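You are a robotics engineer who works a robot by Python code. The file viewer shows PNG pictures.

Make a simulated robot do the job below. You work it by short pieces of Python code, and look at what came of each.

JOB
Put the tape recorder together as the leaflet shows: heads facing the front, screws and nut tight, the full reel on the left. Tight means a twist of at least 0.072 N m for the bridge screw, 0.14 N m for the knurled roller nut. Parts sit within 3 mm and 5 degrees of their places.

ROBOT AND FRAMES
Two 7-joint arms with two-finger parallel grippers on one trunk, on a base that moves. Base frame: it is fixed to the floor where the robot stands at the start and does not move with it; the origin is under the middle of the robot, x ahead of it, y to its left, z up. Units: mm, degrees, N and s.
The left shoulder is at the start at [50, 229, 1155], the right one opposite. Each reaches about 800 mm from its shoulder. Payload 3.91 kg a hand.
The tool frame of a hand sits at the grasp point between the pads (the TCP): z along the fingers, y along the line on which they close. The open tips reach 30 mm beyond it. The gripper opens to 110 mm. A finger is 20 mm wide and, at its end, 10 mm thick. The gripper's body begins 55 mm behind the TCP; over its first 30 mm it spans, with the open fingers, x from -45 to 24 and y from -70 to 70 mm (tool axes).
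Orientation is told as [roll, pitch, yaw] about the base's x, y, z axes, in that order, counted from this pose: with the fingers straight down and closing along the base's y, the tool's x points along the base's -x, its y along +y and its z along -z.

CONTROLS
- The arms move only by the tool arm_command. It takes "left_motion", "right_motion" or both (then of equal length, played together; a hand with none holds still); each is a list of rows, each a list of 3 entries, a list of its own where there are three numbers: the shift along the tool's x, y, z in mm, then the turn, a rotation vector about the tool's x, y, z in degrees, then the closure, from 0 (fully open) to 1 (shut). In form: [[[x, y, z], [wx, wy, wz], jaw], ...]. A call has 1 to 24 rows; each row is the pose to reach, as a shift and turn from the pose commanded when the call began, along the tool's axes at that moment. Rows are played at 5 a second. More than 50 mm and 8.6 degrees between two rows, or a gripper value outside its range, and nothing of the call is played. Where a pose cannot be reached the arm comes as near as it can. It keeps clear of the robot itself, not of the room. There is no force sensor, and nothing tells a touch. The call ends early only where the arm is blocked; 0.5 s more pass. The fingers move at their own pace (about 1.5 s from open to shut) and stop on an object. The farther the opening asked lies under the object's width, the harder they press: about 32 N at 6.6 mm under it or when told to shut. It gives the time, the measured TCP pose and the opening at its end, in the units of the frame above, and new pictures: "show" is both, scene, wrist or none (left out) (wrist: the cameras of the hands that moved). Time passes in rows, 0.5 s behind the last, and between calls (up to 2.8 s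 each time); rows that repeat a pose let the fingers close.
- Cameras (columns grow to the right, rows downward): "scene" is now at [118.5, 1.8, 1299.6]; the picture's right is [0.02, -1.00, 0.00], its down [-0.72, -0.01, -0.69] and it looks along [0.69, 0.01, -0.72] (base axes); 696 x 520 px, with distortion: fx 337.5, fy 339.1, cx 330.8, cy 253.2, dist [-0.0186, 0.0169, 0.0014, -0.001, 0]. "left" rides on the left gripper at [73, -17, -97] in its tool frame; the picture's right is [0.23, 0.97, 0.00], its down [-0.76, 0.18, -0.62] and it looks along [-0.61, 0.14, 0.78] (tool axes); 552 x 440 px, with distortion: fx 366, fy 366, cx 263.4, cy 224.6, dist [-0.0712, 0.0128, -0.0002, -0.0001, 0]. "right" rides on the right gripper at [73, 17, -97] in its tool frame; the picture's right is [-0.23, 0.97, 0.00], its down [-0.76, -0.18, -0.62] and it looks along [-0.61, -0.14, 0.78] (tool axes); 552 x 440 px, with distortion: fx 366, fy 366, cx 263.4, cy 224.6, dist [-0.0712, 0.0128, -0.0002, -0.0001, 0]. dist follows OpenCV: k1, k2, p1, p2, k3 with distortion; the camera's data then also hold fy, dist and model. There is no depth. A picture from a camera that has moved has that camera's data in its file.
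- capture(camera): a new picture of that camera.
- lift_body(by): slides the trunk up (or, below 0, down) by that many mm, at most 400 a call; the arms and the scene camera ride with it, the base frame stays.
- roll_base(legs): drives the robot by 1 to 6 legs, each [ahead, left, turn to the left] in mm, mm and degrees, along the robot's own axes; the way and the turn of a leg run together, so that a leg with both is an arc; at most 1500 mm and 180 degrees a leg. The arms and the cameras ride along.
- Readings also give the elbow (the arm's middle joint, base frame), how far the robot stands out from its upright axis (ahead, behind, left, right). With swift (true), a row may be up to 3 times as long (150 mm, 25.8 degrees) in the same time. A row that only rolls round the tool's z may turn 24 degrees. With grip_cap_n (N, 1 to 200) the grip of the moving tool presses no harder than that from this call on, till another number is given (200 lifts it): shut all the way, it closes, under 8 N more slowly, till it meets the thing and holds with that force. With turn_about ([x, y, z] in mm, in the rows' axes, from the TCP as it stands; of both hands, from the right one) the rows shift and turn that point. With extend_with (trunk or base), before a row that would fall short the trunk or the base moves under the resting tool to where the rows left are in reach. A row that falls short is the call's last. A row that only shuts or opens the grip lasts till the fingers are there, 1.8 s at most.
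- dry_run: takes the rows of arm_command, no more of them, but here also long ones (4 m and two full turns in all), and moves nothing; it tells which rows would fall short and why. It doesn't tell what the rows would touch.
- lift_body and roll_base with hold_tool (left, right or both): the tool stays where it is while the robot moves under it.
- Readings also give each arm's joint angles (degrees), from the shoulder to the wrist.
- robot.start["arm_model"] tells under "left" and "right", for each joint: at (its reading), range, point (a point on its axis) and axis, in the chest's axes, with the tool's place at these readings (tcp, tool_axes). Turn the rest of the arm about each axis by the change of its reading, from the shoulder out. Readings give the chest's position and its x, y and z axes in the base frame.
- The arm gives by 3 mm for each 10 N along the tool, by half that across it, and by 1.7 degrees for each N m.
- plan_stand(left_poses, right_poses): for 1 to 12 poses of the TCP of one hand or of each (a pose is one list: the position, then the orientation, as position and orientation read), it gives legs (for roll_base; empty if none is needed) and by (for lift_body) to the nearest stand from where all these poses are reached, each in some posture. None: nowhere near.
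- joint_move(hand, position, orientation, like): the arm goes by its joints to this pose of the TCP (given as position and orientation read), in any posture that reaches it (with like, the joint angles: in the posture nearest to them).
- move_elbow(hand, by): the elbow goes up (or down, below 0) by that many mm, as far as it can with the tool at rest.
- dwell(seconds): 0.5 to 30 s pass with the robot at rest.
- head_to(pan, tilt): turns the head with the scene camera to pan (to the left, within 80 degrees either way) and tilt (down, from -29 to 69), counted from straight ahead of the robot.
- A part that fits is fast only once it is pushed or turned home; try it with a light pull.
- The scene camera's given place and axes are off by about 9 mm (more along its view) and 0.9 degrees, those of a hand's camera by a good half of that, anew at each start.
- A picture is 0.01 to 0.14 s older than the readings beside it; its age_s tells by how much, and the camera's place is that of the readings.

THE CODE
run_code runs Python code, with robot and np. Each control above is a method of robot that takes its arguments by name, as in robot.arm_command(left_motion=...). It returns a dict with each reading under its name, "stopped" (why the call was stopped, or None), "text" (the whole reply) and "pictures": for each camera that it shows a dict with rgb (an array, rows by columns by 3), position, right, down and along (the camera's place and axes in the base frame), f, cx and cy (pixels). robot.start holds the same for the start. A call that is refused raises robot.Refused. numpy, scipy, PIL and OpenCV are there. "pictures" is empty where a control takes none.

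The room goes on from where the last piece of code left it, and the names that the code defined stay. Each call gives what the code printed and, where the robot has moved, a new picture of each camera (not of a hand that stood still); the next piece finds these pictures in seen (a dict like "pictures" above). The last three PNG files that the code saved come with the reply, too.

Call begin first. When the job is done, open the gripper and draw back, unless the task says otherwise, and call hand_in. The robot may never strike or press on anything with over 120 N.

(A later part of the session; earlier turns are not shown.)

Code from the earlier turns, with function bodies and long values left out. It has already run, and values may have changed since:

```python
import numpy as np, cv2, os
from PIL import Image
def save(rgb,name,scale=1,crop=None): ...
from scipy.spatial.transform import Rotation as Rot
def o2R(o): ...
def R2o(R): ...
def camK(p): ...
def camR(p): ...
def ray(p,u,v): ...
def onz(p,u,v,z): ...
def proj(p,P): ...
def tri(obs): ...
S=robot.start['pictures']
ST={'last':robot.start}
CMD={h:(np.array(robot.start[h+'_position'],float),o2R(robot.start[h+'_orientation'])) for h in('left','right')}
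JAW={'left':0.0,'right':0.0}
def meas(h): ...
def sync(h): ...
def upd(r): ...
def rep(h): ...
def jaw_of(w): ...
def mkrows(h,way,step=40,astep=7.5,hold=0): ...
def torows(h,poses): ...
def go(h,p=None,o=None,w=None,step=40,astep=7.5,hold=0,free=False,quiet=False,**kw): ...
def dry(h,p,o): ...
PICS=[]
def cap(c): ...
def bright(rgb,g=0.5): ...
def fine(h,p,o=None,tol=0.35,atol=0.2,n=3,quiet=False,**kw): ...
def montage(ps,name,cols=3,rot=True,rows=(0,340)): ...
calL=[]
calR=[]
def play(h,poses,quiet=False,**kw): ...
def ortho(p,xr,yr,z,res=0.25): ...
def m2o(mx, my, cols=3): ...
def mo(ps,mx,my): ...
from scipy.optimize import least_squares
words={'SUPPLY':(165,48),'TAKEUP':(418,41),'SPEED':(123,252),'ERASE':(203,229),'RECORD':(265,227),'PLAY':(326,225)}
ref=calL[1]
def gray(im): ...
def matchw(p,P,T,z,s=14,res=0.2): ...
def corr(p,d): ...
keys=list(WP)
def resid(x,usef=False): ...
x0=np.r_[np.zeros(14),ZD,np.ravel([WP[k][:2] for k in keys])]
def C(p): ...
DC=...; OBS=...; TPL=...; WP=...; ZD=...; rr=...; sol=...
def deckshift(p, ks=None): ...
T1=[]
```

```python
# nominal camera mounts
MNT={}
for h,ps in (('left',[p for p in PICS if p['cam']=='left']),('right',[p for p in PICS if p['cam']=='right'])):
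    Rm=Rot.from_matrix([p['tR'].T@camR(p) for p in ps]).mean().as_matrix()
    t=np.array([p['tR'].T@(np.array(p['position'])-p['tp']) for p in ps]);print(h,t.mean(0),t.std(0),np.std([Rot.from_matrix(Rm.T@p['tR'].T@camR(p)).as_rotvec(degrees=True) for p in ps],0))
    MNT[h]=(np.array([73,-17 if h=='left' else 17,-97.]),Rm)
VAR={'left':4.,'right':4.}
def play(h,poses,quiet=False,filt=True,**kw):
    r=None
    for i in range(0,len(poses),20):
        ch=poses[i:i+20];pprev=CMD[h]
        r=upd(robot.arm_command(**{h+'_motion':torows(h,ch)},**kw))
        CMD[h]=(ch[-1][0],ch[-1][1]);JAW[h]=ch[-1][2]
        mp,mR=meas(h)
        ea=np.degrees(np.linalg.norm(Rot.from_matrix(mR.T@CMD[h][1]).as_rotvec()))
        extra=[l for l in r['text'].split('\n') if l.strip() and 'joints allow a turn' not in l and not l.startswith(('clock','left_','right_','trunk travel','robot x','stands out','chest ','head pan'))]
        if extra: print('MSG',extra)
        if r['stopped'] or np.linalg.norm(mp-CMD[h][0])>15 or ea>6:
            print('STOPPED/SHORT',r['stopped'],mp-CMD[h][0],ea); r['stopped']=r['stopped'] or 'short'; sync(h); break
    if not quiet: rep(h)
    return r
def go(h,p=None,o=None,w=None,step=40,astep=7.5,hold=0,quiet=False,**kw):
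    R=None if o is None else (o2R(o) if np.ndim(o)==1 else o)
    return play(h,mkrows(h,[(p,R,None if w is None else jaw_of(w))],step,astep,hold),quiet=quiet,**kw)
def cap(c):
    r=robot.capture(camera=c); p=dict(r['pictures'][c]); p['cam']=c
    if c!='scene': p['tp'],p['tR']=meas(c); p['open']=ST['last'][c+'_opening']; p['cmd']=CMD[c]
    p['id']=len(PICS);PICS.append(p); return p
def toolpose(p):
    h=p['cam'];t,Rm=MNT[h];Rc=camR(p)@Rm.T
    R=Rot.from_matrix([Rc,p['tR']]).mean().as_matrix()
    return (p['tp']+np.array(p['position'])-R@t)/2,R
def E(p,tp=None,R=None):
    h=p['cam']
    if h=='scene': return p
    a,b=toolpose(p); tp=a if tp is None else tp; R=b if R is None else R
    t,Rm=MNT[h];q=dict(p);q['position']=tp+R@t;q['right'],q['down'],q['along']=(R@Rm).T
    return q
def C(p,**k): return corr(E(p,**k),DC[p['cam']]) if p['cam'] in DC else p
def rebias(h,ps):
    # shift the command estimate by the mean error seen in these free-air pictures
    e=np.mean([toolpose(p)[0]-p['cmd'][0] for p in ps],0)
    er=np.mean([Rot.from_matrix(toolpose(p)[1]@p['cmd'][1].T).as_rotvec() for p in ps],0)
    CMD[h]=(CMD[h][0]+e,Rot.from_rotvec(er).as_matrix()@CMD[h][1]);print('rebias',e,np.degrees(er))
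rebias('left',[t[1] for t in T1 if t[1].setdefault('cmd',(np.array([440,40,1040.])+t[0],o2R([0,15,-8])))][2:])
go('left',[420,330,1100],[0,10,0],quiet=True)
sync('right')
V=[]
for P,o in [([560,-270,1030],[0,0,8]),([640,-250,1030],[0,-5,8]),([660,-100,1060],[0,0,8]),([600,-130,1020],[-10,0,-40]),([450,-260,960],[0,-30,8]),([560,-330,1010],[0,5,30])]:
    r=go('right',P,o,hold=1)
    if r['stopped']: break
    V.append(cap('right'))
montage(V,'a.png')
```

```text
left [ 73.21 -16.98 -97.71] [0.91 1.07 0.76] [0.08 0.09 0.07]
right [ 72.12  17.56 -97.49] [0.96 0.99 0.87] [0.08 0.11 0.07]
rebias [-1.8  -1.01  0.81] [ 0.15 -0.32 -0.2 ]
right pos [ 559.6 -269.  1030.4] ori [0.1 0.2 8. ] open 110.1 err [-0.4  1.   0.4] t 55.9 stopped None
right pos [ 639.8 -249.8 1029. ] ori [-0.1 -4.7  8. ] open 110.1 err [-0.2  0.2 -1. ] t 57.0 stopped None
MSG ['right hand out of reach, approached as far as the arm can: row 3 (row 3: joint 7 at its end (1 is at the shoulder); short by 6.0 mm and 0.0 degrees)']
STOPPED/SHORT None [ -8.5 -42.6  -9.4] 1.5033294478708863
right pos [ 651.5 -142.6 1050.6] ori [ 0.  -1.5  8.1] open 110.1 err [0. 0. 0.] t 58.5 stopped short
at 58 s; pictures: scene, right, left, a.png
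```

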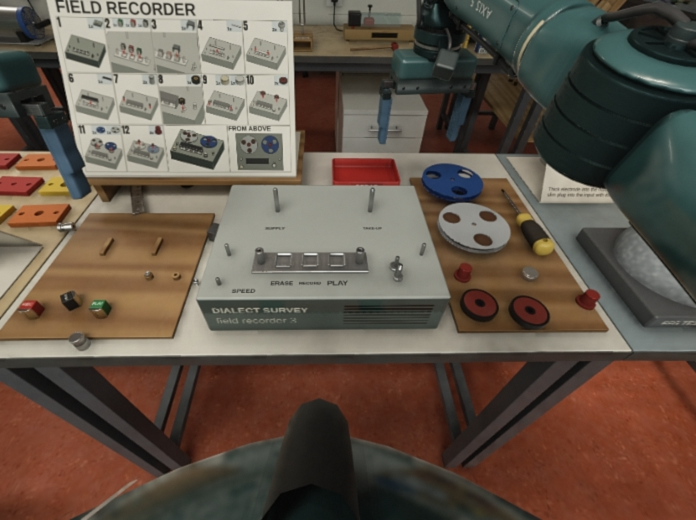

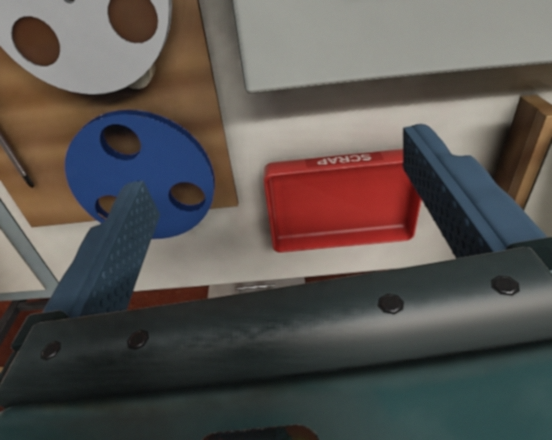

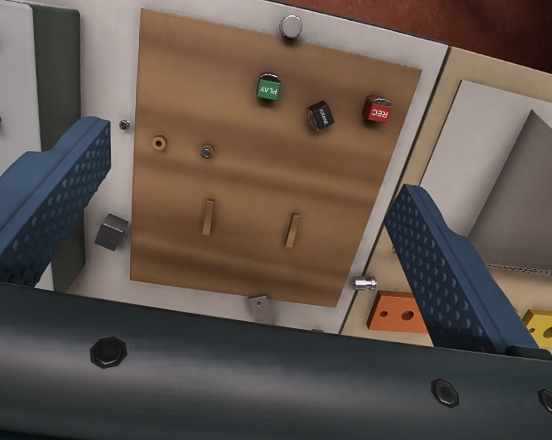

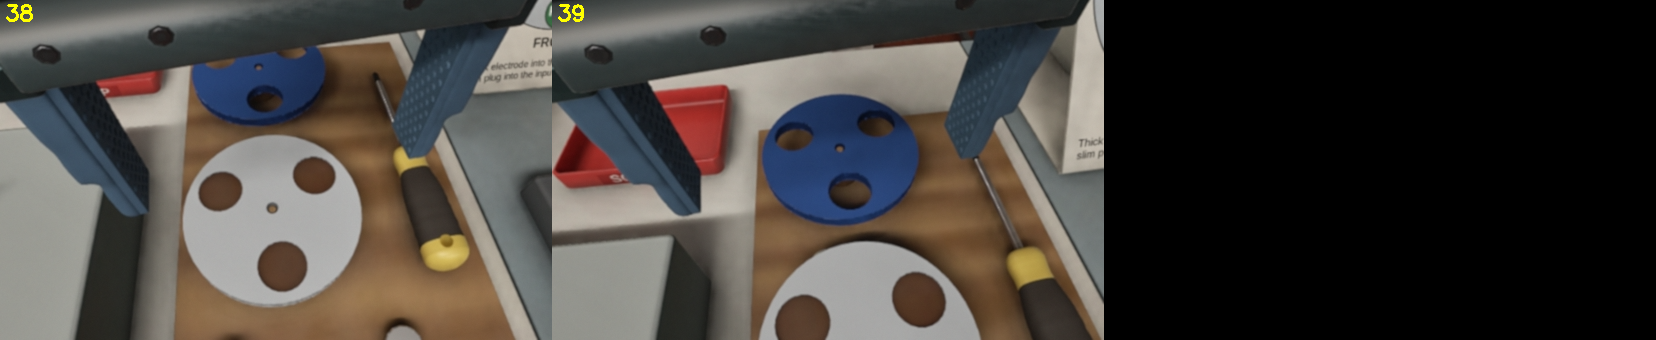

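```python
def joints(): 
    for h in('left','right'): print(h,ST['last'][h+'_joint angles'],'elbow',ST['last'][h+'_elbow'])
    print('chest',ST['last']['chest position'])
joints()
V=[cap('right')]
for P,o in [([600,-200,1040],[0,0,8]),([480,-260,1000],[0,-15,8]),([480,-270,945],[0,-35,8])]:
    r=go('right',P,o,hold=1)
    if r['stopped']: break
    V.append(cap('right'))
joints()
save(np.rot90(V[-1]['rgb'],2),'a.png',3,(100,150,500,400))
save(np.rot90(V[0]['rgb'],2),'b.png',3,(280,190,552,440))
```

```text
left [125.3, 58.9, -112.2, 96.3, -65.4, 104.9, -143.8] elbow [197.4, 485.6, 1244.7]
right [98.5, -1.0, -88.4, 14.3, -89.5, 97.0, -172.6] elbow [355.1, -202.2, 1198.3]
chest [0.4, -0.1, 1150.8]
right pos [ 598.5 -201.5 1041.9] ori [ 0.1 -0.1  8. ] open 110.1 err [-1.5 -1.5  1.9] t 59.8 stopped None
right pos [ 479.2 -260.3  999.7] ori [ -0.1 -15.2   7.9] open 110.1 err [-0.8 -0.3 -0.3] t 61.3 stopped None
right pos [ 479.4 -268.7  945. ] ori [ -0.1 -35.    8. ] open 110.1 err [-0.6  1.3  0. ] t 62.4 stopped None
left [125.3, 58.9, -112.2, 96.2, -65.3, 104.9, -143.8] elbow [197.4, 485.6, 1244.7]
right [80.8, 69.3, -89.8, 122.1, -124.9, 61.4, -126.4] elbow [175.8, -512.0, 1130.3]
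chest [0.3, -0.0, 1150.8]
at 62 s; pictures: scene, right, a.png, b.png
```

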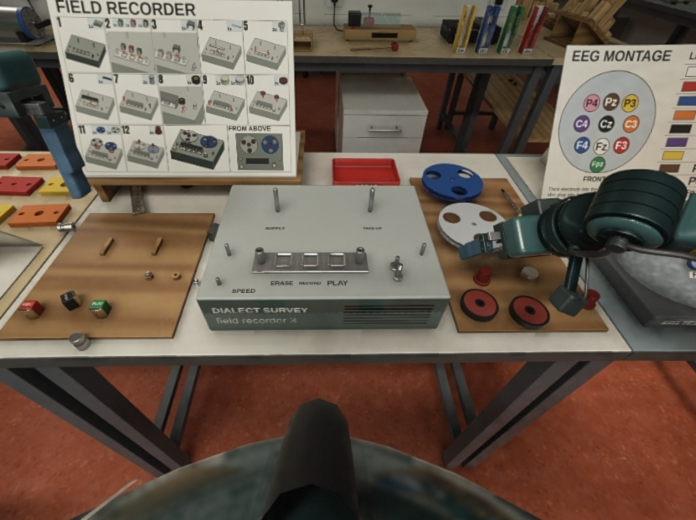

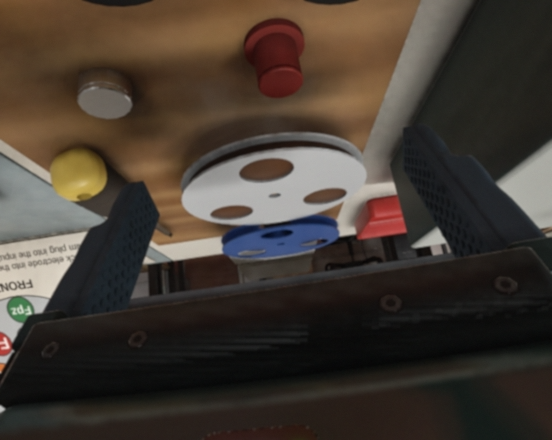

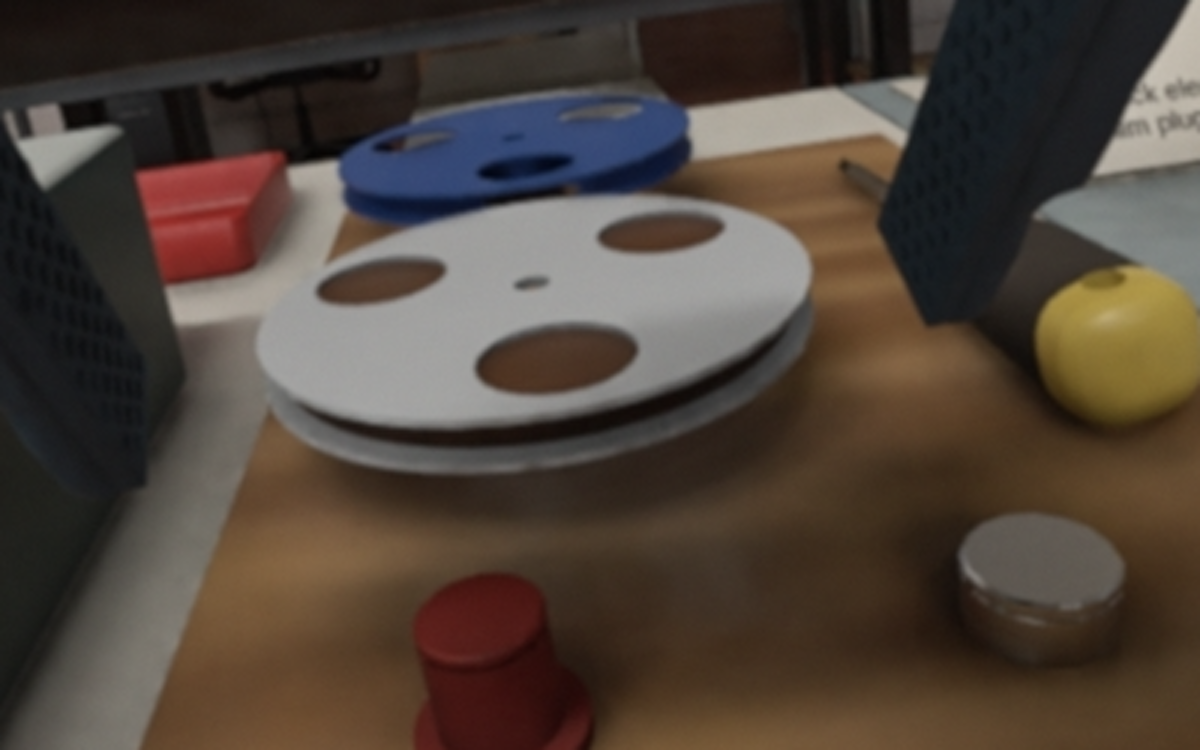

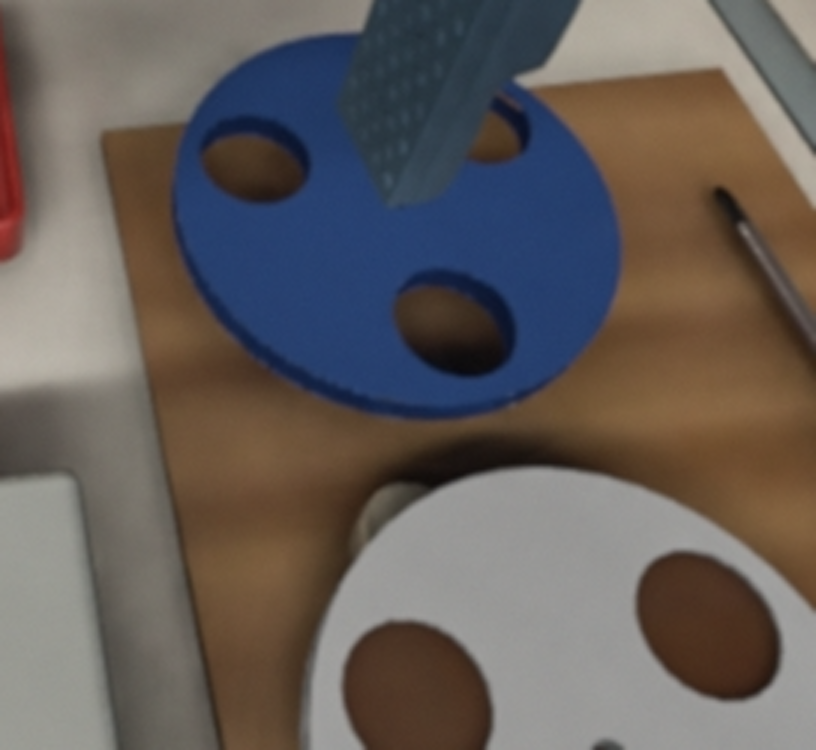

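```python
go('right',[430,-300,1100],[0,0,0],quiet=True)
calL2=[]
go('left',[440,50,1075],[0,0,0],quiet=True)
for P,o in [([420,50,1075],[0,0,0]),([420,50,1075],[0,0,45]),([420,50,1075],[0,0,90]),([420,50,1075],[0,0,135]),([420,50,1075],[0,0,179]),([420,50,1075],[0,0,-135]),([420,50,1075],[0,0,135]),([420,30,1010],[0,0,90]),([400,30,1010],[0,0,0])]:
    r=go('left',P,o,hold=1,quiet=True)
    if r['stopped']: break
    calL2.append(cap('left'))
montage(calL2,'a.png');joints()
```

```text
left [109.2, 20.8, -102.4, 104.7, -74.0, 80.3, -99.5] elbow [329.1, 320.6, 1244.9]
right [103.2, 60.0, -81.1, 103.1, -78.7, 108.3, -134.8] elbow [218.6, -487.5, 1193.5]
chest [-1.3, 0.2, 1149.4]
at 79 s; pictures: scene, right, left, a.png
```

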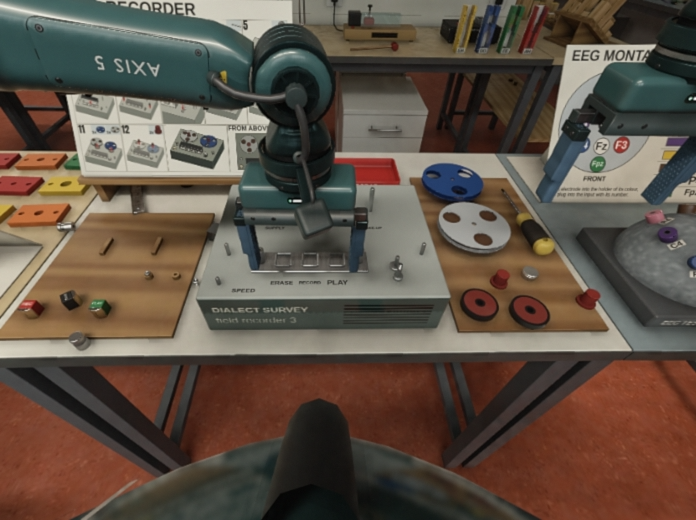

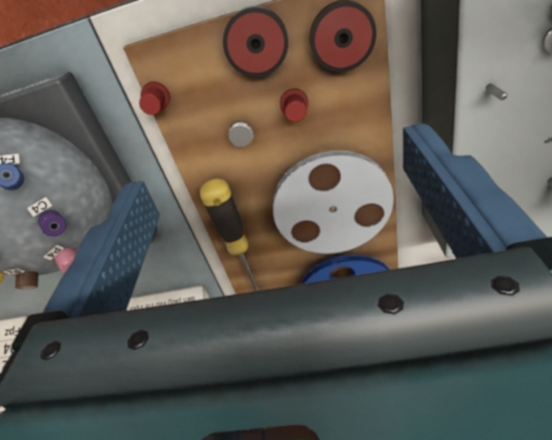

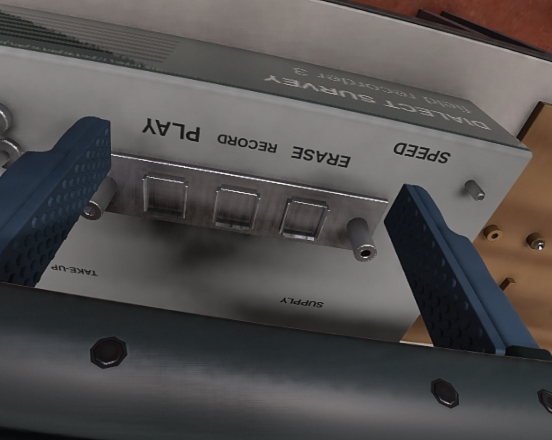

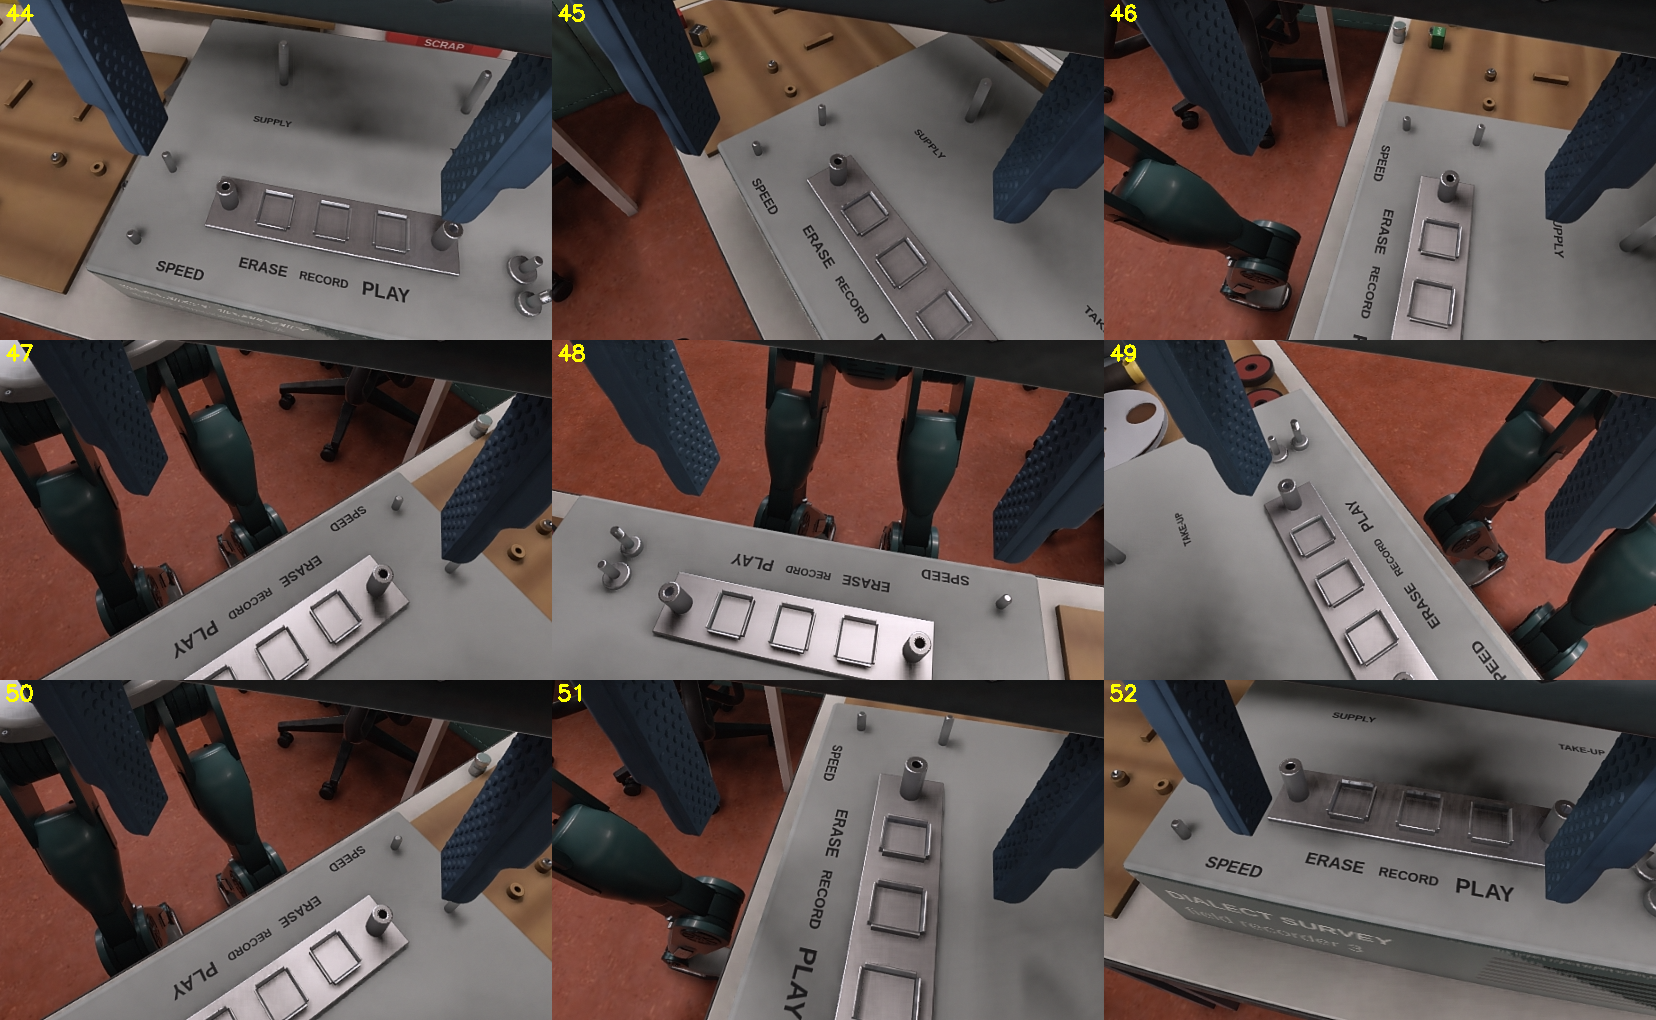

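```python
s1=cap('scene');r1=cap('right');upd(robot.dwell(seconds=5));s2=cap('scene');r2=cap('right')
d=np.abs(cv2.GaussianBlur(r1['rgb'],(0,0),1).astype(int)-cv2.GaussianBlur(r2['rgb'],(0,0),1)).max(2);print('max diff right cam',d.max(),(d>25).sum())
a=S['scene']['rgb'][150:360,:];b=s2['rgb'][150:360,:]
save(np.vstack([a,b]),'a.png',2.2)
def redcen(p,P,z):
    im=ortho(C(p),(P[0]-60,P[0]+45),(P[1]-80,P[1]+50),z,0.4);return im
ims=[redcen(p,(470,-240),880) for p in [calR[7],calR[8],PICS[38],V[0],V[1],V[2],V[3],r2]]
Image.fromarray(np.vstack([np.hstack(ims[:4]),np.hstack(ims[4:])])).save('b.png')
```

```text
max diff right cam 46 7
at 84 s; pictures: scene, a.png, b.png
```

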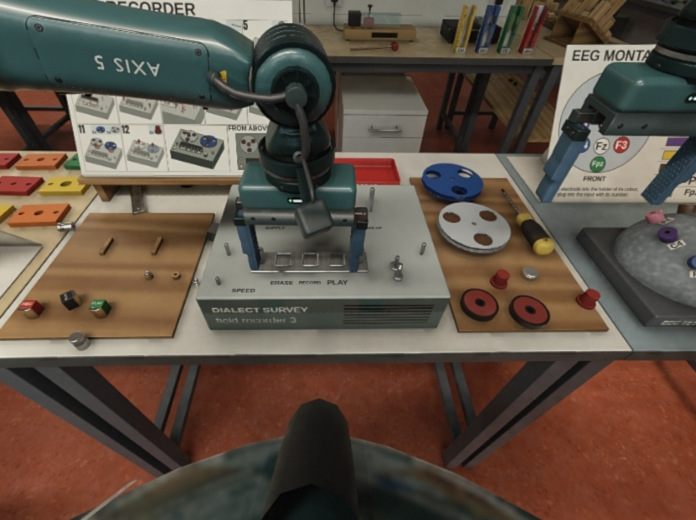

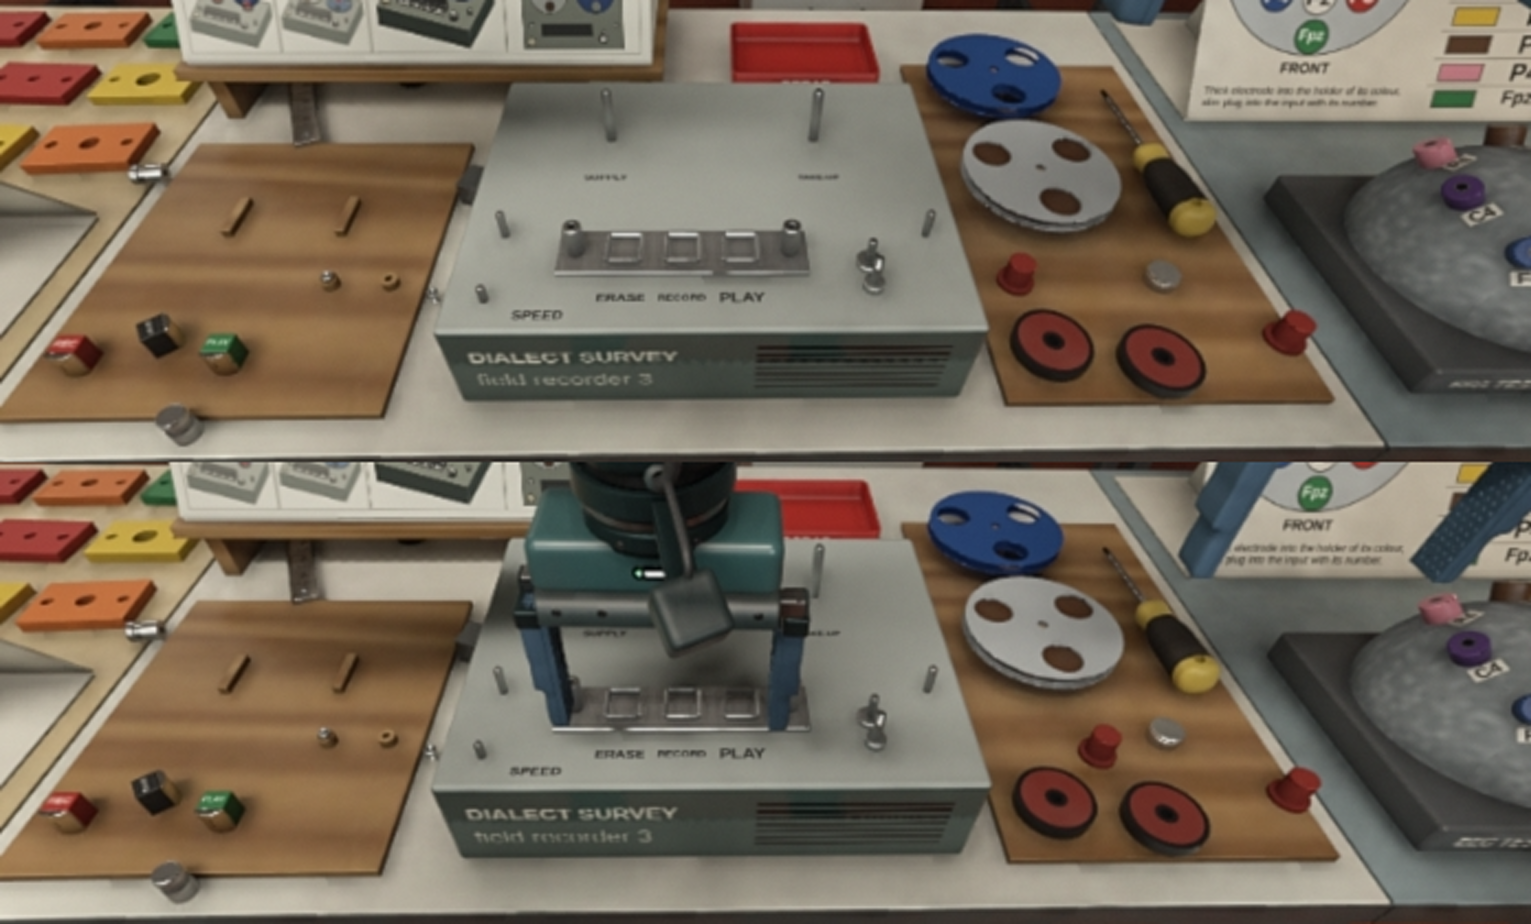

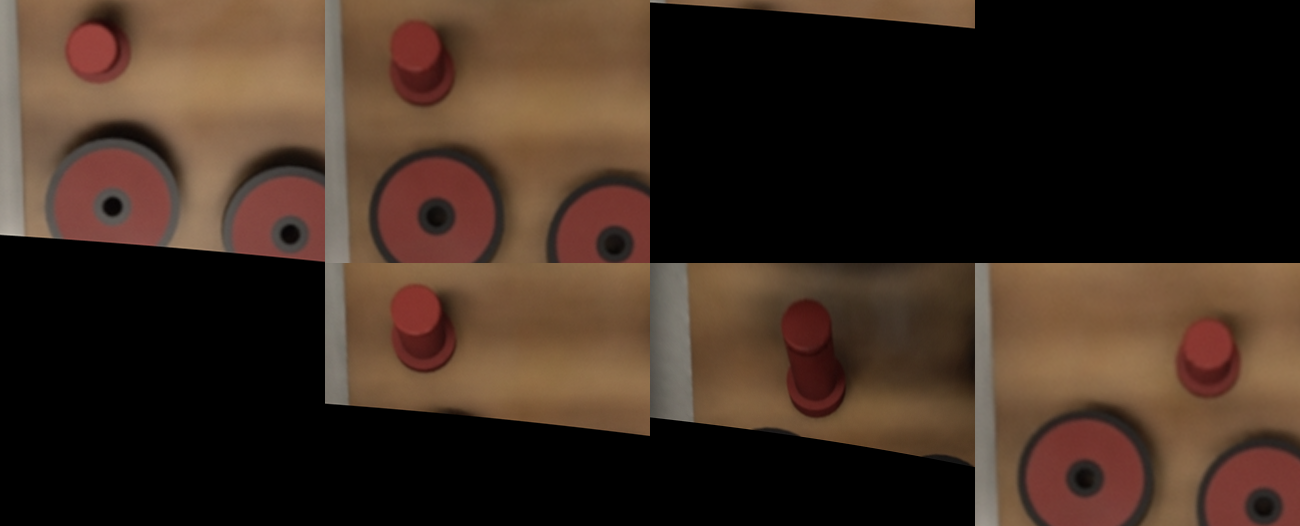

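```python
for p in PICS:
    if p['cam']!='scene' and 'cmd' not in p: p['cmd']=None
CAL=calL[:6]+calL2+[t[1] for t in T1[::4]]+calR[:7]
def getobs(p,s=6,thr=0.75):
    o=[]
    q=C(p)
    for k,P in WP.items():
        uvp=proj(q,P)
        if not(5<uvp[0]<547 and 3<uvp[1]<340): continue
        uv,mx=matchw(q,P,TPL[k],ZD,s=s)
        if mx>thr: o.append((k,uv))
    return o
OB={p['id']:getobs(p) for p in CAL};CAL=[p for p in CAL if OB[p['id']]]
EP={p['id']:E(p) for p in CAL}
def shiftcam(q,d):
    q=dict(q);q['position']=np.array(q['position'])+d[:3];R=Rot.from_rotvec(np.radians(d[3:6])).as_matrix()@camR(q);q['right'],q['down'],q['along']=R.T;return q
def resid2(x,sf):
    D={'left':x[:7],'right':x[7:14]};z=x[14];Pw={k:np.array([x[15+2*i],x[16+2*i],z]) for i,k in enumerate(keys)}
    r=[];n0=27
    for i,p in enumerate(CAL):
        d=x[n0+6*i:n0+6*i+6];q=shiftcam(corr(EP[p['id']],D[p['cam']]),d)
        r.append(np.ravel(np.atleast_2d(proj(q,[Pw[k] for k,_ in OB[p['id']]]))-np.array([uv for _,uv in OB[p['id']]]))/0.2)
        r.append(d/np.array([.55,.55,.55,.06,.06,.06]))
    r.append(np.r_[x[:3]/6,x[3:6]/0.6,x[6]/sf,x[7:10]/6,x[10:13]/0.6,x[13]/sf])
    return np.concatenate(r)
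x0=np.r_[DC['left'],DC['right'],ZD,np.ravel([WP[k][:2] for k in keys]),np.zeros(6*len(CAL))]
for sf in (1.0,0.001):
    sol=least_squares(resid2,x0,args=(sf,));print(sol.x[:7],sol.x[7:14],sol.x[14],'chi2',2*sol.cost,'dof',len(sol.fun)-len(sol.x))
    print(np.sqrt(np.diag(np.linalg.inv(sol.jac.T@sol.jac)))[:17])
    print(np.std(sol.x[27:].reshape(-1,6),0))
```

```text
[ 1.63 -0.86  5.59  0.21  0.08 -0.1   0.13] [ -5.     1.13 -11.39  -0.15   0.48  -0.05  -0.51] 933.0898703350335 chi2 36.46544543757023 dof 183
[0.31 0.62 1.07 0.07 0.08 0.1  0.31 0.72 1.   1.68 0.16 0.14 0.12 0.62 0.82 0.29 0.27]
[0.31 0.29 0.22 0.01 0.02 0.02]
[ 1.59 -0.92  5.97  0.21  0.09 -0.1   0.  ] [ -5.06   0.96 -12.58  -0.18   0.49  -0.05  -0.  ] 933.0042721714386 chi2 37.37492172375605 dof 183
[0.31 0.61 0.85 0.07 0.08 0.1  0.   0.72 0.99 0.91 0.16 0.14 0.12 0.   0.81 0.28 0.27]
[0.31 0.29 0.24 0.01 0.02 0.02]
at 84 s; pictures: none, as the robot has not moved
```

```python
DC={'left':sol.x[:7].copy(),'right':sol.x[7:14].copy()};ZD=float(sol.x[14]);WP={k:np.array([sol.x[15+2*i],sol.x[16+2*i],ZD]) for i,k in enumerate(keys)}
i9=[p['id'] for p in CAL].index(9)
q9=shiftcam(C(ref),sol.x[27+6*i9:33+6*i9])
TPL={k:gray(ortho(q9,(P[0]-7,P[0]+7),(P[1]-19,P[1]+19),ZD,0.2)) for k,P in WP.items()}
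print(WP)
def loc(p,verbose=False):
    if 'locd' in p: return shiftcam(C(p),p['locd'])
    o=getobs(p);q=C(p);d=np.zeros(6)
    if o:
        f=lambda d:np.r_[np.ravel(np.atleast_2d(proj(shiftcam(q,d),[WP[k] for k,_ in o]))-np.array([uv for _,uv in o]))/0.15,d/np.array([.5,.5,.5,.05,.05,.05])]
        s=least_squares(f,np.zeros(6));d=s.x
        if verbose: print('loc',p['id'],[k for k,_ in o],d[:3],'chi2 %.1f'%(2*s.cost))
    elif verbose: print('loc',p['id'],'no words')
    p['locd']=d;p['nw']=len(o)
    return shiftcam(q,d)
def circ(c,r,n=48):
    t=np.linspace(0,2*np.pi,n+1);return np.array(c,float)+np.c_[r*np.cos(t),r*np.sin(t),0*t]
def rect(c,lx,ly,yaw=0):
    P=np.array([[1,1,0],[1,-1,0],[-1,-1,0],[-1,1,0],[1,1,0]])*[lx/2,ly/2,0];return np.array(c,float)+P@Rot.from_euler('z',yaw,degrees=True).as_matrix().T
def zoom(q,cen,half=30,size=480,lines=(),g=1.0,grid=10,label=None):
    # crop around a 3D point or a pixel, turned upright; tick labels are raw pixel coordinates
    u,v=proj(q,cen) if len(cen)==3 else cen
    u=round(u);v=round(v);s=size/(2*half);sg=1 if q.get('cam')=='scene' else -1
    M=np.array([[sg*s,0,size/2-sg*s*u],[0,sg*s,size/2-sg*s*v]])
    im=cv2.warpAffine(q['rgb'] if g==1 else bright(q['rgb'],g),M,(size,size),flags=cv2.INTER_CUBIC)
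    cols=[(0,255,0),(255,255,0),(0,255,255),(255,0,255),(255,128,0)]
    for i,L in enumerate(lines):
        L=np.atleast_2d(L);uv=np.atleast_2d(proj(q,L) if L.shape[1]==3 else L);xy=uv@M[:,:2].T+M[:,2]
        if len(xy)==1: cv2.drawMarker(im,tuple(np.round(xy[0]).astype(int)),cols[i%5],cv2.MARKER_CROSS,12,1)
        else: cv2.polylines(im,[np.round(xy*16).astype(np.int32)],False,cols[i%5],1,cv2.LINE_AA,4)
    if grid:
        for t in range(int(np.ceil((u-half)/grid))*grid,u+half+1,grid):
            x=int(round(M[0,0]*t+M[0,2]));cv2.line(im,(x,0),(x,7),(255,255,0),1);cv2.putText(im,str(t),(x-12,19),0,0.38,(255,255,0),1)
        for t in range(int(np.ceil((v-half)/grid))*grid,v+half+1,grid):
            y=int(round(M[1,1]*t+M[1,2]));cv2.line(im,(0,y),(7,y),(255,255,0),1);cv2.putText(im,str(t),(9,y+4),0,0.38,(255,255,0),1)
    cv2.putText(im,label or ('#%s'%q.get('id','')),(size-70,size-8),0,0.5,(0,255,255),1)
    ZM[q.get('id')]=M
    return im
ZM={}
def tile(ims,name,cols=3):
    ims=list(ims)
    H=max(i.shape[0] for i in ims);W=max(i.shape[1] for i in ims)
    ims=[np.pad(i,((0,H-i.shape[0]),(0,W-i.shape[1]),(0,0))) for i in ims]
    cols=min(cols,len(ims))
    while len(ims)%cols: ims.append(np.zeros_like(ims[0]))
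    Image.fromarray(np.vstack([np.hstack(ims[i:i+cols]) for i in range(0,len(ims),cols)])).save(name)
def ogrid(q,xr,yr,z,res=0.15,lines=(),g=1.0,step=10):
    im=ortho(q,xr,yr,z,res)
    if g!=1: im=bright(im,g)
    im=np.ascontiguousarray(im)
    cols=[(0,255,0),(255,255,0),(0,255,255),(255,0,255),(255,128,0)]
    for i,L in enumerate(lines):
        L=np.atleast_2d(np.array(L,float));o=np.array(q['position']);L=o+(L-o)*((z-o[2])/(L[:,2:3]-o[2]))
        xy=np.c_[(yr[1]-L[:,1])/res,(xr[1]-L[:,0])/res]
        if len(xy)==1: cv2.drawMarker(im,tuple(np.round(xy[0]).astype(int)),cols[i%5],cv2.MARKER_CROSS,12,1)
        else: cv2.polylines(im,[np.round(xy*16).astype(np.int32)],False,cols[i%5],1,cv2.LINE_AA,4)
    for t in range(int(np.ceil(yr[0]/step))*step,int(yr[1])+1,step):
        x=int(round((yr[1]-t)/res));cv2.line(im,(x,0),(x,7),(255,255,0),1);cv2.putText(im,str(t),(x-12,19),0,0.38,(255,255,0),1)
    for t in range(int(np.ceil(xr[0]/step))*step,int(xr[1])+1,step):
        y=int(round((xr[1]-t)/res));cv2.line(im,(0,y),(7,y),(255,255,0),1);cv2.putText(im,str(t),(9,y+4),0,0.38,(255,255,0),1)
    cv2.putText(im,'#%s z=%.1f'%(q.get('id',''),z),(im.shape[1]-130,im.shape[0]-8),0,0.45,(0,255,255),1)
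    return im
tile([ogrid(loc(PICS[i],True),(420,480),(-70,115),938,0.125) for i in (9,52,48)],'a.png',1)
```

```text
{'SUPPLY': array([522.42,  85.81, 933.  ]), 'TAKEUP': array([525.22, -70.12, 933.  ]), 'SPEED': array([394.66, 111.09, 933.  ]), 'ERASE': array([409.12,  61.58, 933.  ]), 'RECORD': array([410.52,  23.43, 933.  ]), 'PLAY': array([411.91, -14.04, 933.  ])}
loc 9 ['SUPPLY', 'TAKEUP', 'SPEED', 'ERASE', 'RECORD', 'PLAY'] [0.17 0.04 0.09] chi2 0.2
loc 52 ['SUPPLY', 'SPEED', 'ERASE', 'RECORD', 'PLAY'] [-0.25 -1.01 -0.32] chi2 6.5
loc 48 ['SPEED', 'ERASE', 'RECORD', 'PLAY'] [ 0.46  0.08 -0.28] chi2 1.5
at 84 s; pictures: a.png
```

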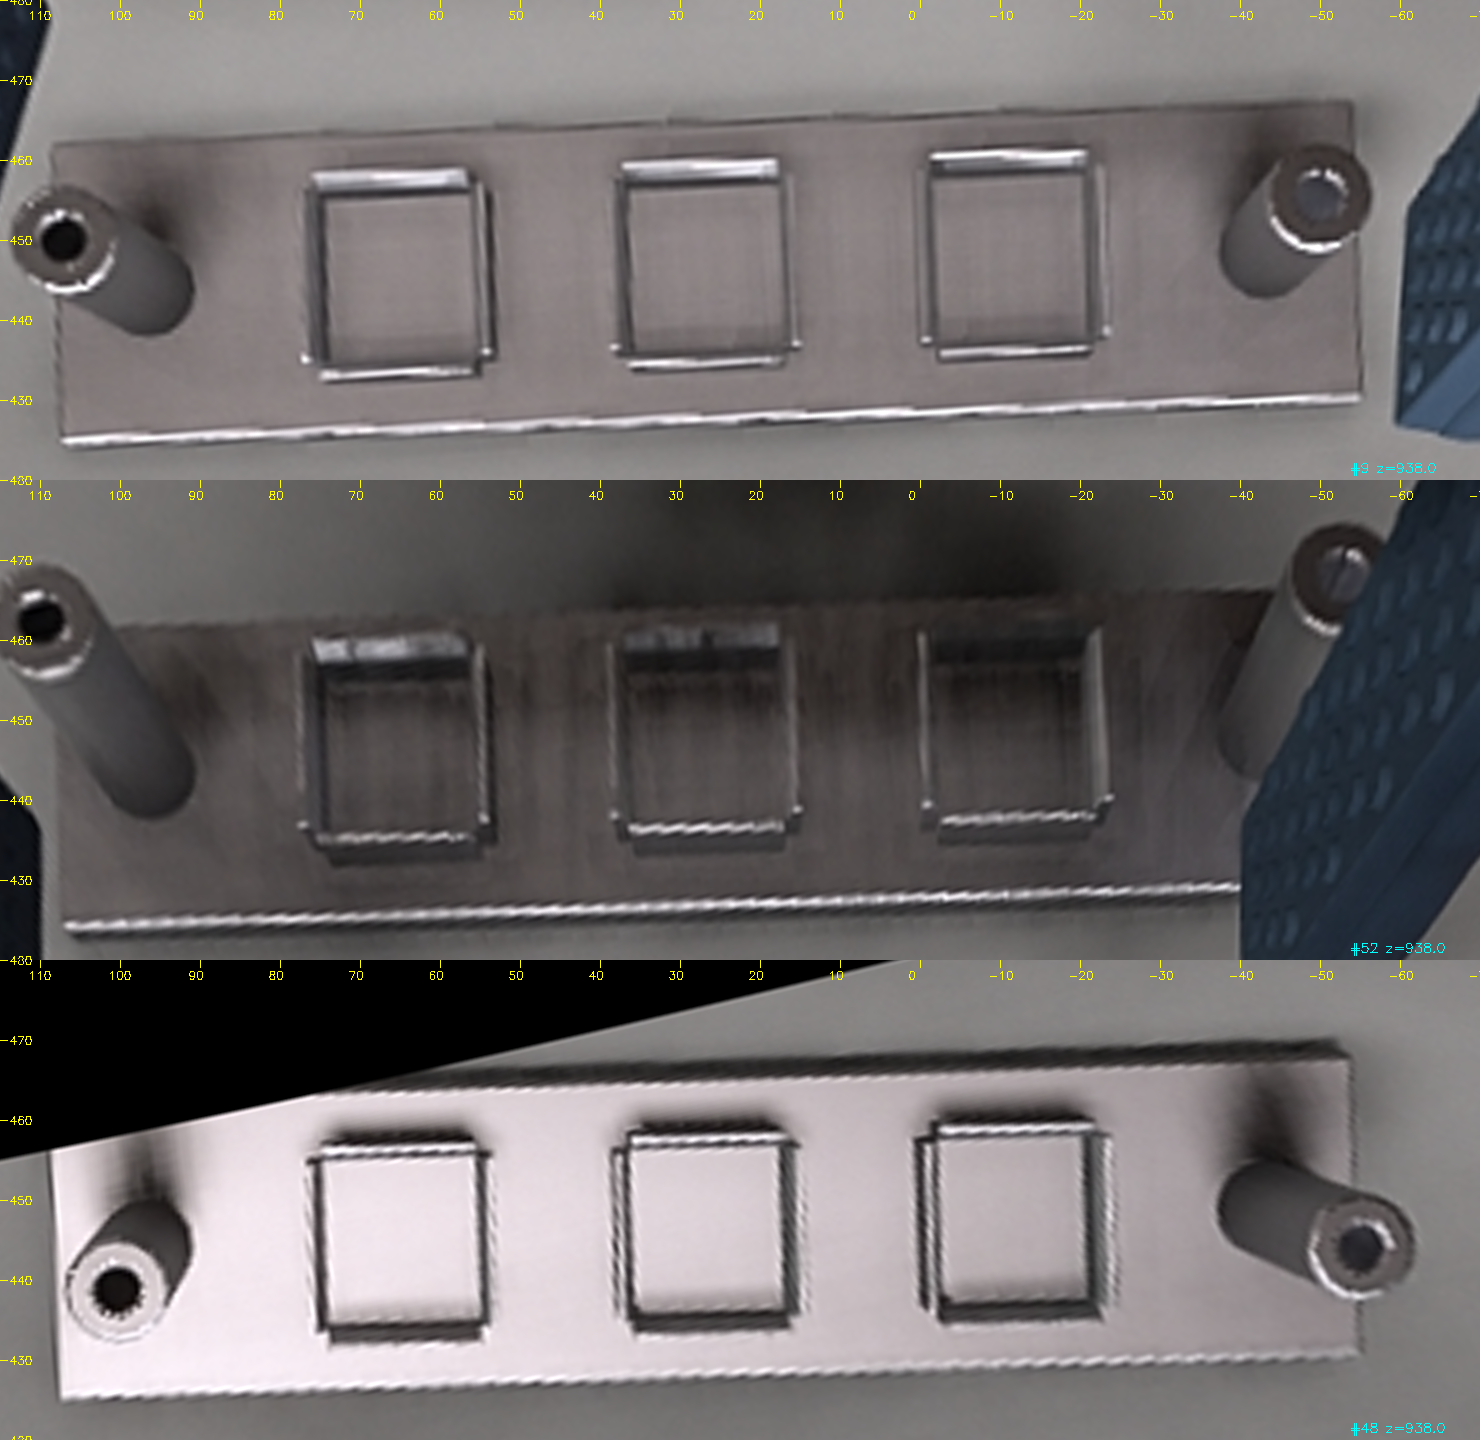

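```python
def o2px(q,x,y,z): return (q,*proj(q,[x,y,z]))
qs={i:loc(PICS[i]) for i in (9,52,48)}
def ot(i,px,py,k): return o2px(qs[i],480-(py-480*k)*0.125,115-px*0.125,938)
print('Lpillar',tri([ot(9,64,239,0),ot(52,41,620,1),ot(48,118,1290,2)]))
print('Rpillar',tri([ot(9,1319,196,0),ot(52,1342,572,1),ot(48,1361,1248,2)]))
print('plate FL',tri([ot(9,62,439,0),ot(52,66,925,1),ot(48,60,1399,2)]))
V=[]
for P,o in [([455,-30,1005],[0,28,0]),([455,100,1005],[0,28,0]),([420,-70,1010],[0,5,0])]:
    r=go('left',P,o,hold=1)
    V.append(cap('left'))
tile([zoom(loc(V[0],1),[448.7,-43.2,959],25),zoom(loc(V[1],1),[444,96.5,959],25),zoom(loc(V[2],1),[448.7,-43.2,959],25),zoom(loc(V[0]),[435,-85,945],50),zoom(loc(V[2]),[435,-85,945],50)],'a.png')
```

```text
Lpillar (array([443.95,  96.77, 960.69]), [0.03, 0.02, 0.02])
Rpillar (array([448.72, -43.04, 961.06]), [0.11, 0.06, 0.08])
plate FL (array([425.04, 107.54, 937.08]), [0.24, 0.25, 0.21])
left pos [ 456.   -28.6 1004.9] ori [-0.2 28.   0. ] open 109.9 err [ 1.   1.4 -0.1] t 85.0 stopped None
left pos [ 456.5  100.3 1004. ] ori [-0.2 28.  -0.1] open 109.9 err [ 1.5  0.3 -1. ] t 86.4 stopped None
left pos [ 421.1  -71.4 1012. ] ori [0.1 5.  0.1] open 109.9 err [ 1.1 -1.4  2. ] t 87.9 stopped None
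loc 57 ['SPEED', 'ERASE', 'RECORD', 'PLAY'] [-0.61 -0.34 -0.88] chi2 6.5
loc 58 ['SPEED', 'ERASE', 'RECORD'] [0.33 0.14 0.13] chi2 1.0
loc 59 ['ERASE', 'RECORD', 'PLAY'] [ 0.    0.1  -0.81] chi2 4.0
at 88 s; pictures: scene, left, a.png
```

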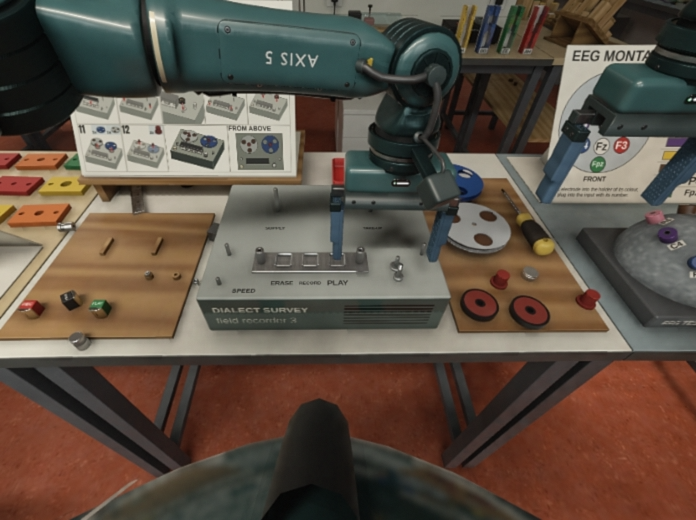

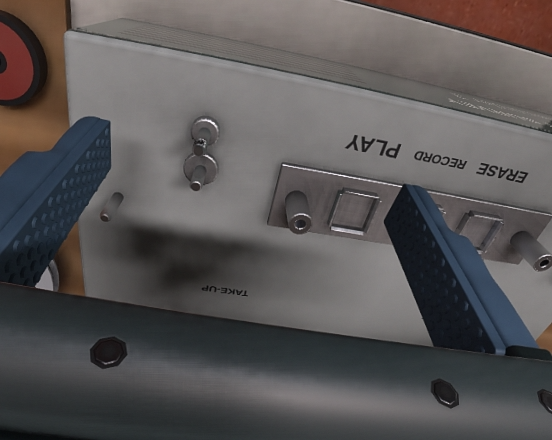

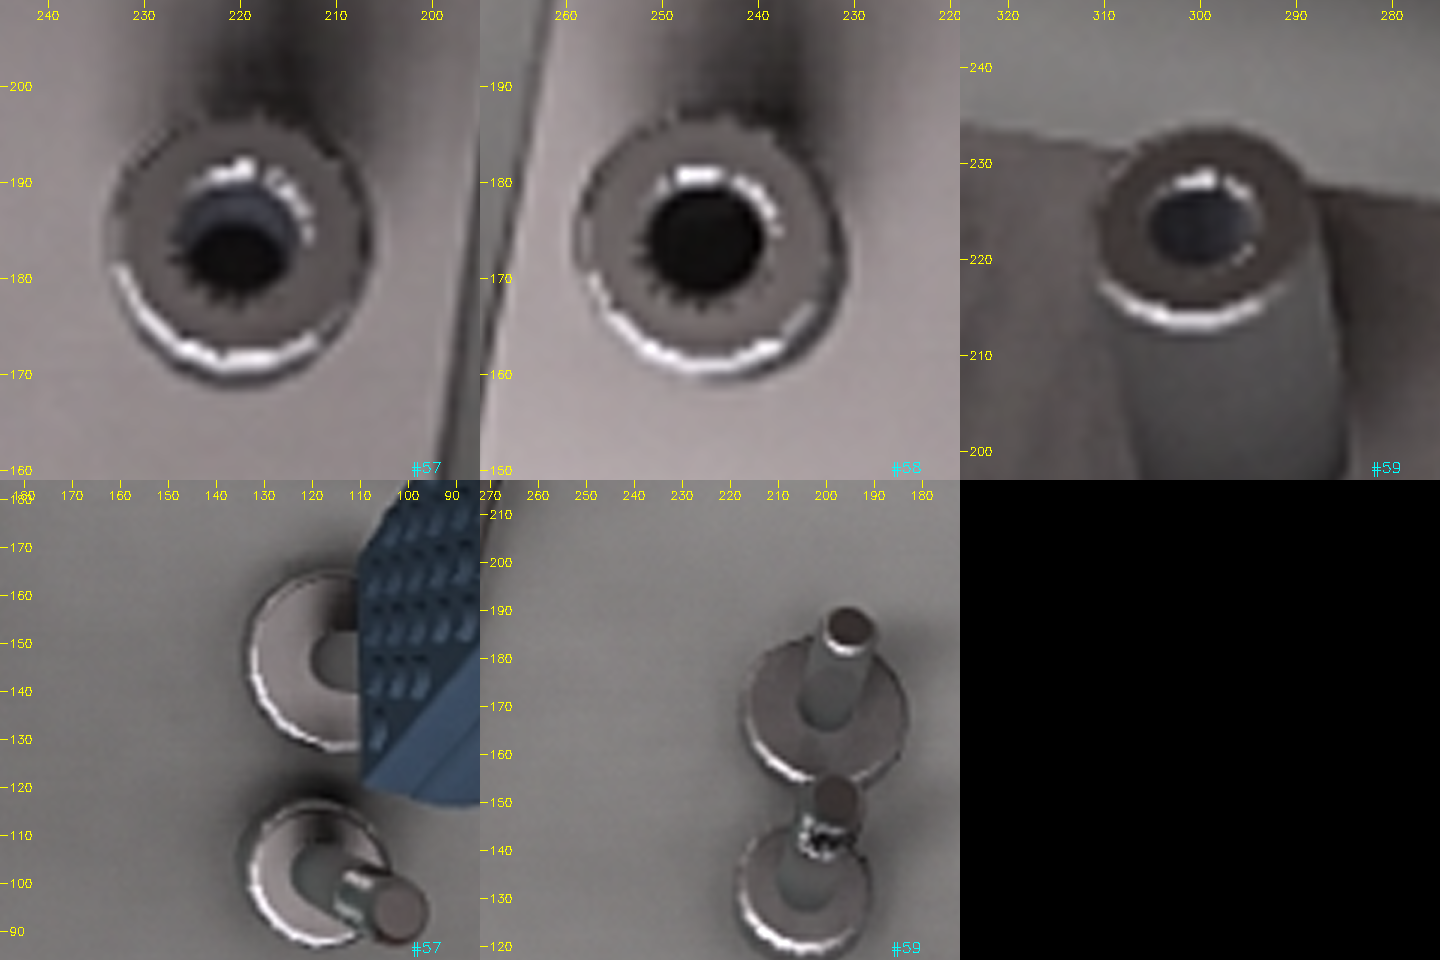

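```python
PL=np.array([443.95,96.77,960.9]);PR=np.array([448.72,-43.04,960.9])
DO=(PL+PR)/2;DO[2]=ZD;DYAW=np.degrees(np.arctan2(PR[0]-PL[0],PL[1]-PR[1]));DR=Rot.from_euler('z',DYAW,degrees=True).as_matrix()
def D2B(x,y,z=0): return DO+DR@np.array([x,y,z])
def B2D(P): return DR.T@(np.array(P)-DO)
print(DO,DYAW)
go('left',[430,100,1040],[0,0,0],quiet=True)
VL=[]
for P,o in [([430,330,1000],[0,0,0]),([400,370,945],[0,0,0]),([430,370,950],[0,28,0]),([420,350,960],[0,0,60]),([490,250,985],[0,0,-20]),([500,260,985],[0,25,0]),([570,260,990],[0,10,-20]),([570,470,960],[0,0,0]),([570,450,960],[0,0,60])]:
    r=go('left',P,o,hold=1,quiet=True)
    if r['stopped']: break
    VL.append(cap('left'))
montage(VL,'a.png');joints()
```

```text
[446.34  26.86 933.  ] 1.9540440580526797
MSG ['left hand out of reach, approached as far as the arm can: row 3 (row 3: joint 7 at its end (1 is at the shoulder); short by 34.0 mm and 3.0 degrees)']
STOPPED/SHORT None [   0.  -138.1   19.3] 14.294611963919666
left [90.8, 39.6, -89.3, 60.1, -89.6, 97.9, -172.2] elbow [303.2, 412.1, 1164.5]
right [101.7, 60.5, -80.8, 103.9, -79.5, 107.5, -134.7] elbow [215.8, -488.8, 1197.9]
chest [0.1, -0.3, 1157.3]
at 102 s; pictures: scene, left, a.png
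```

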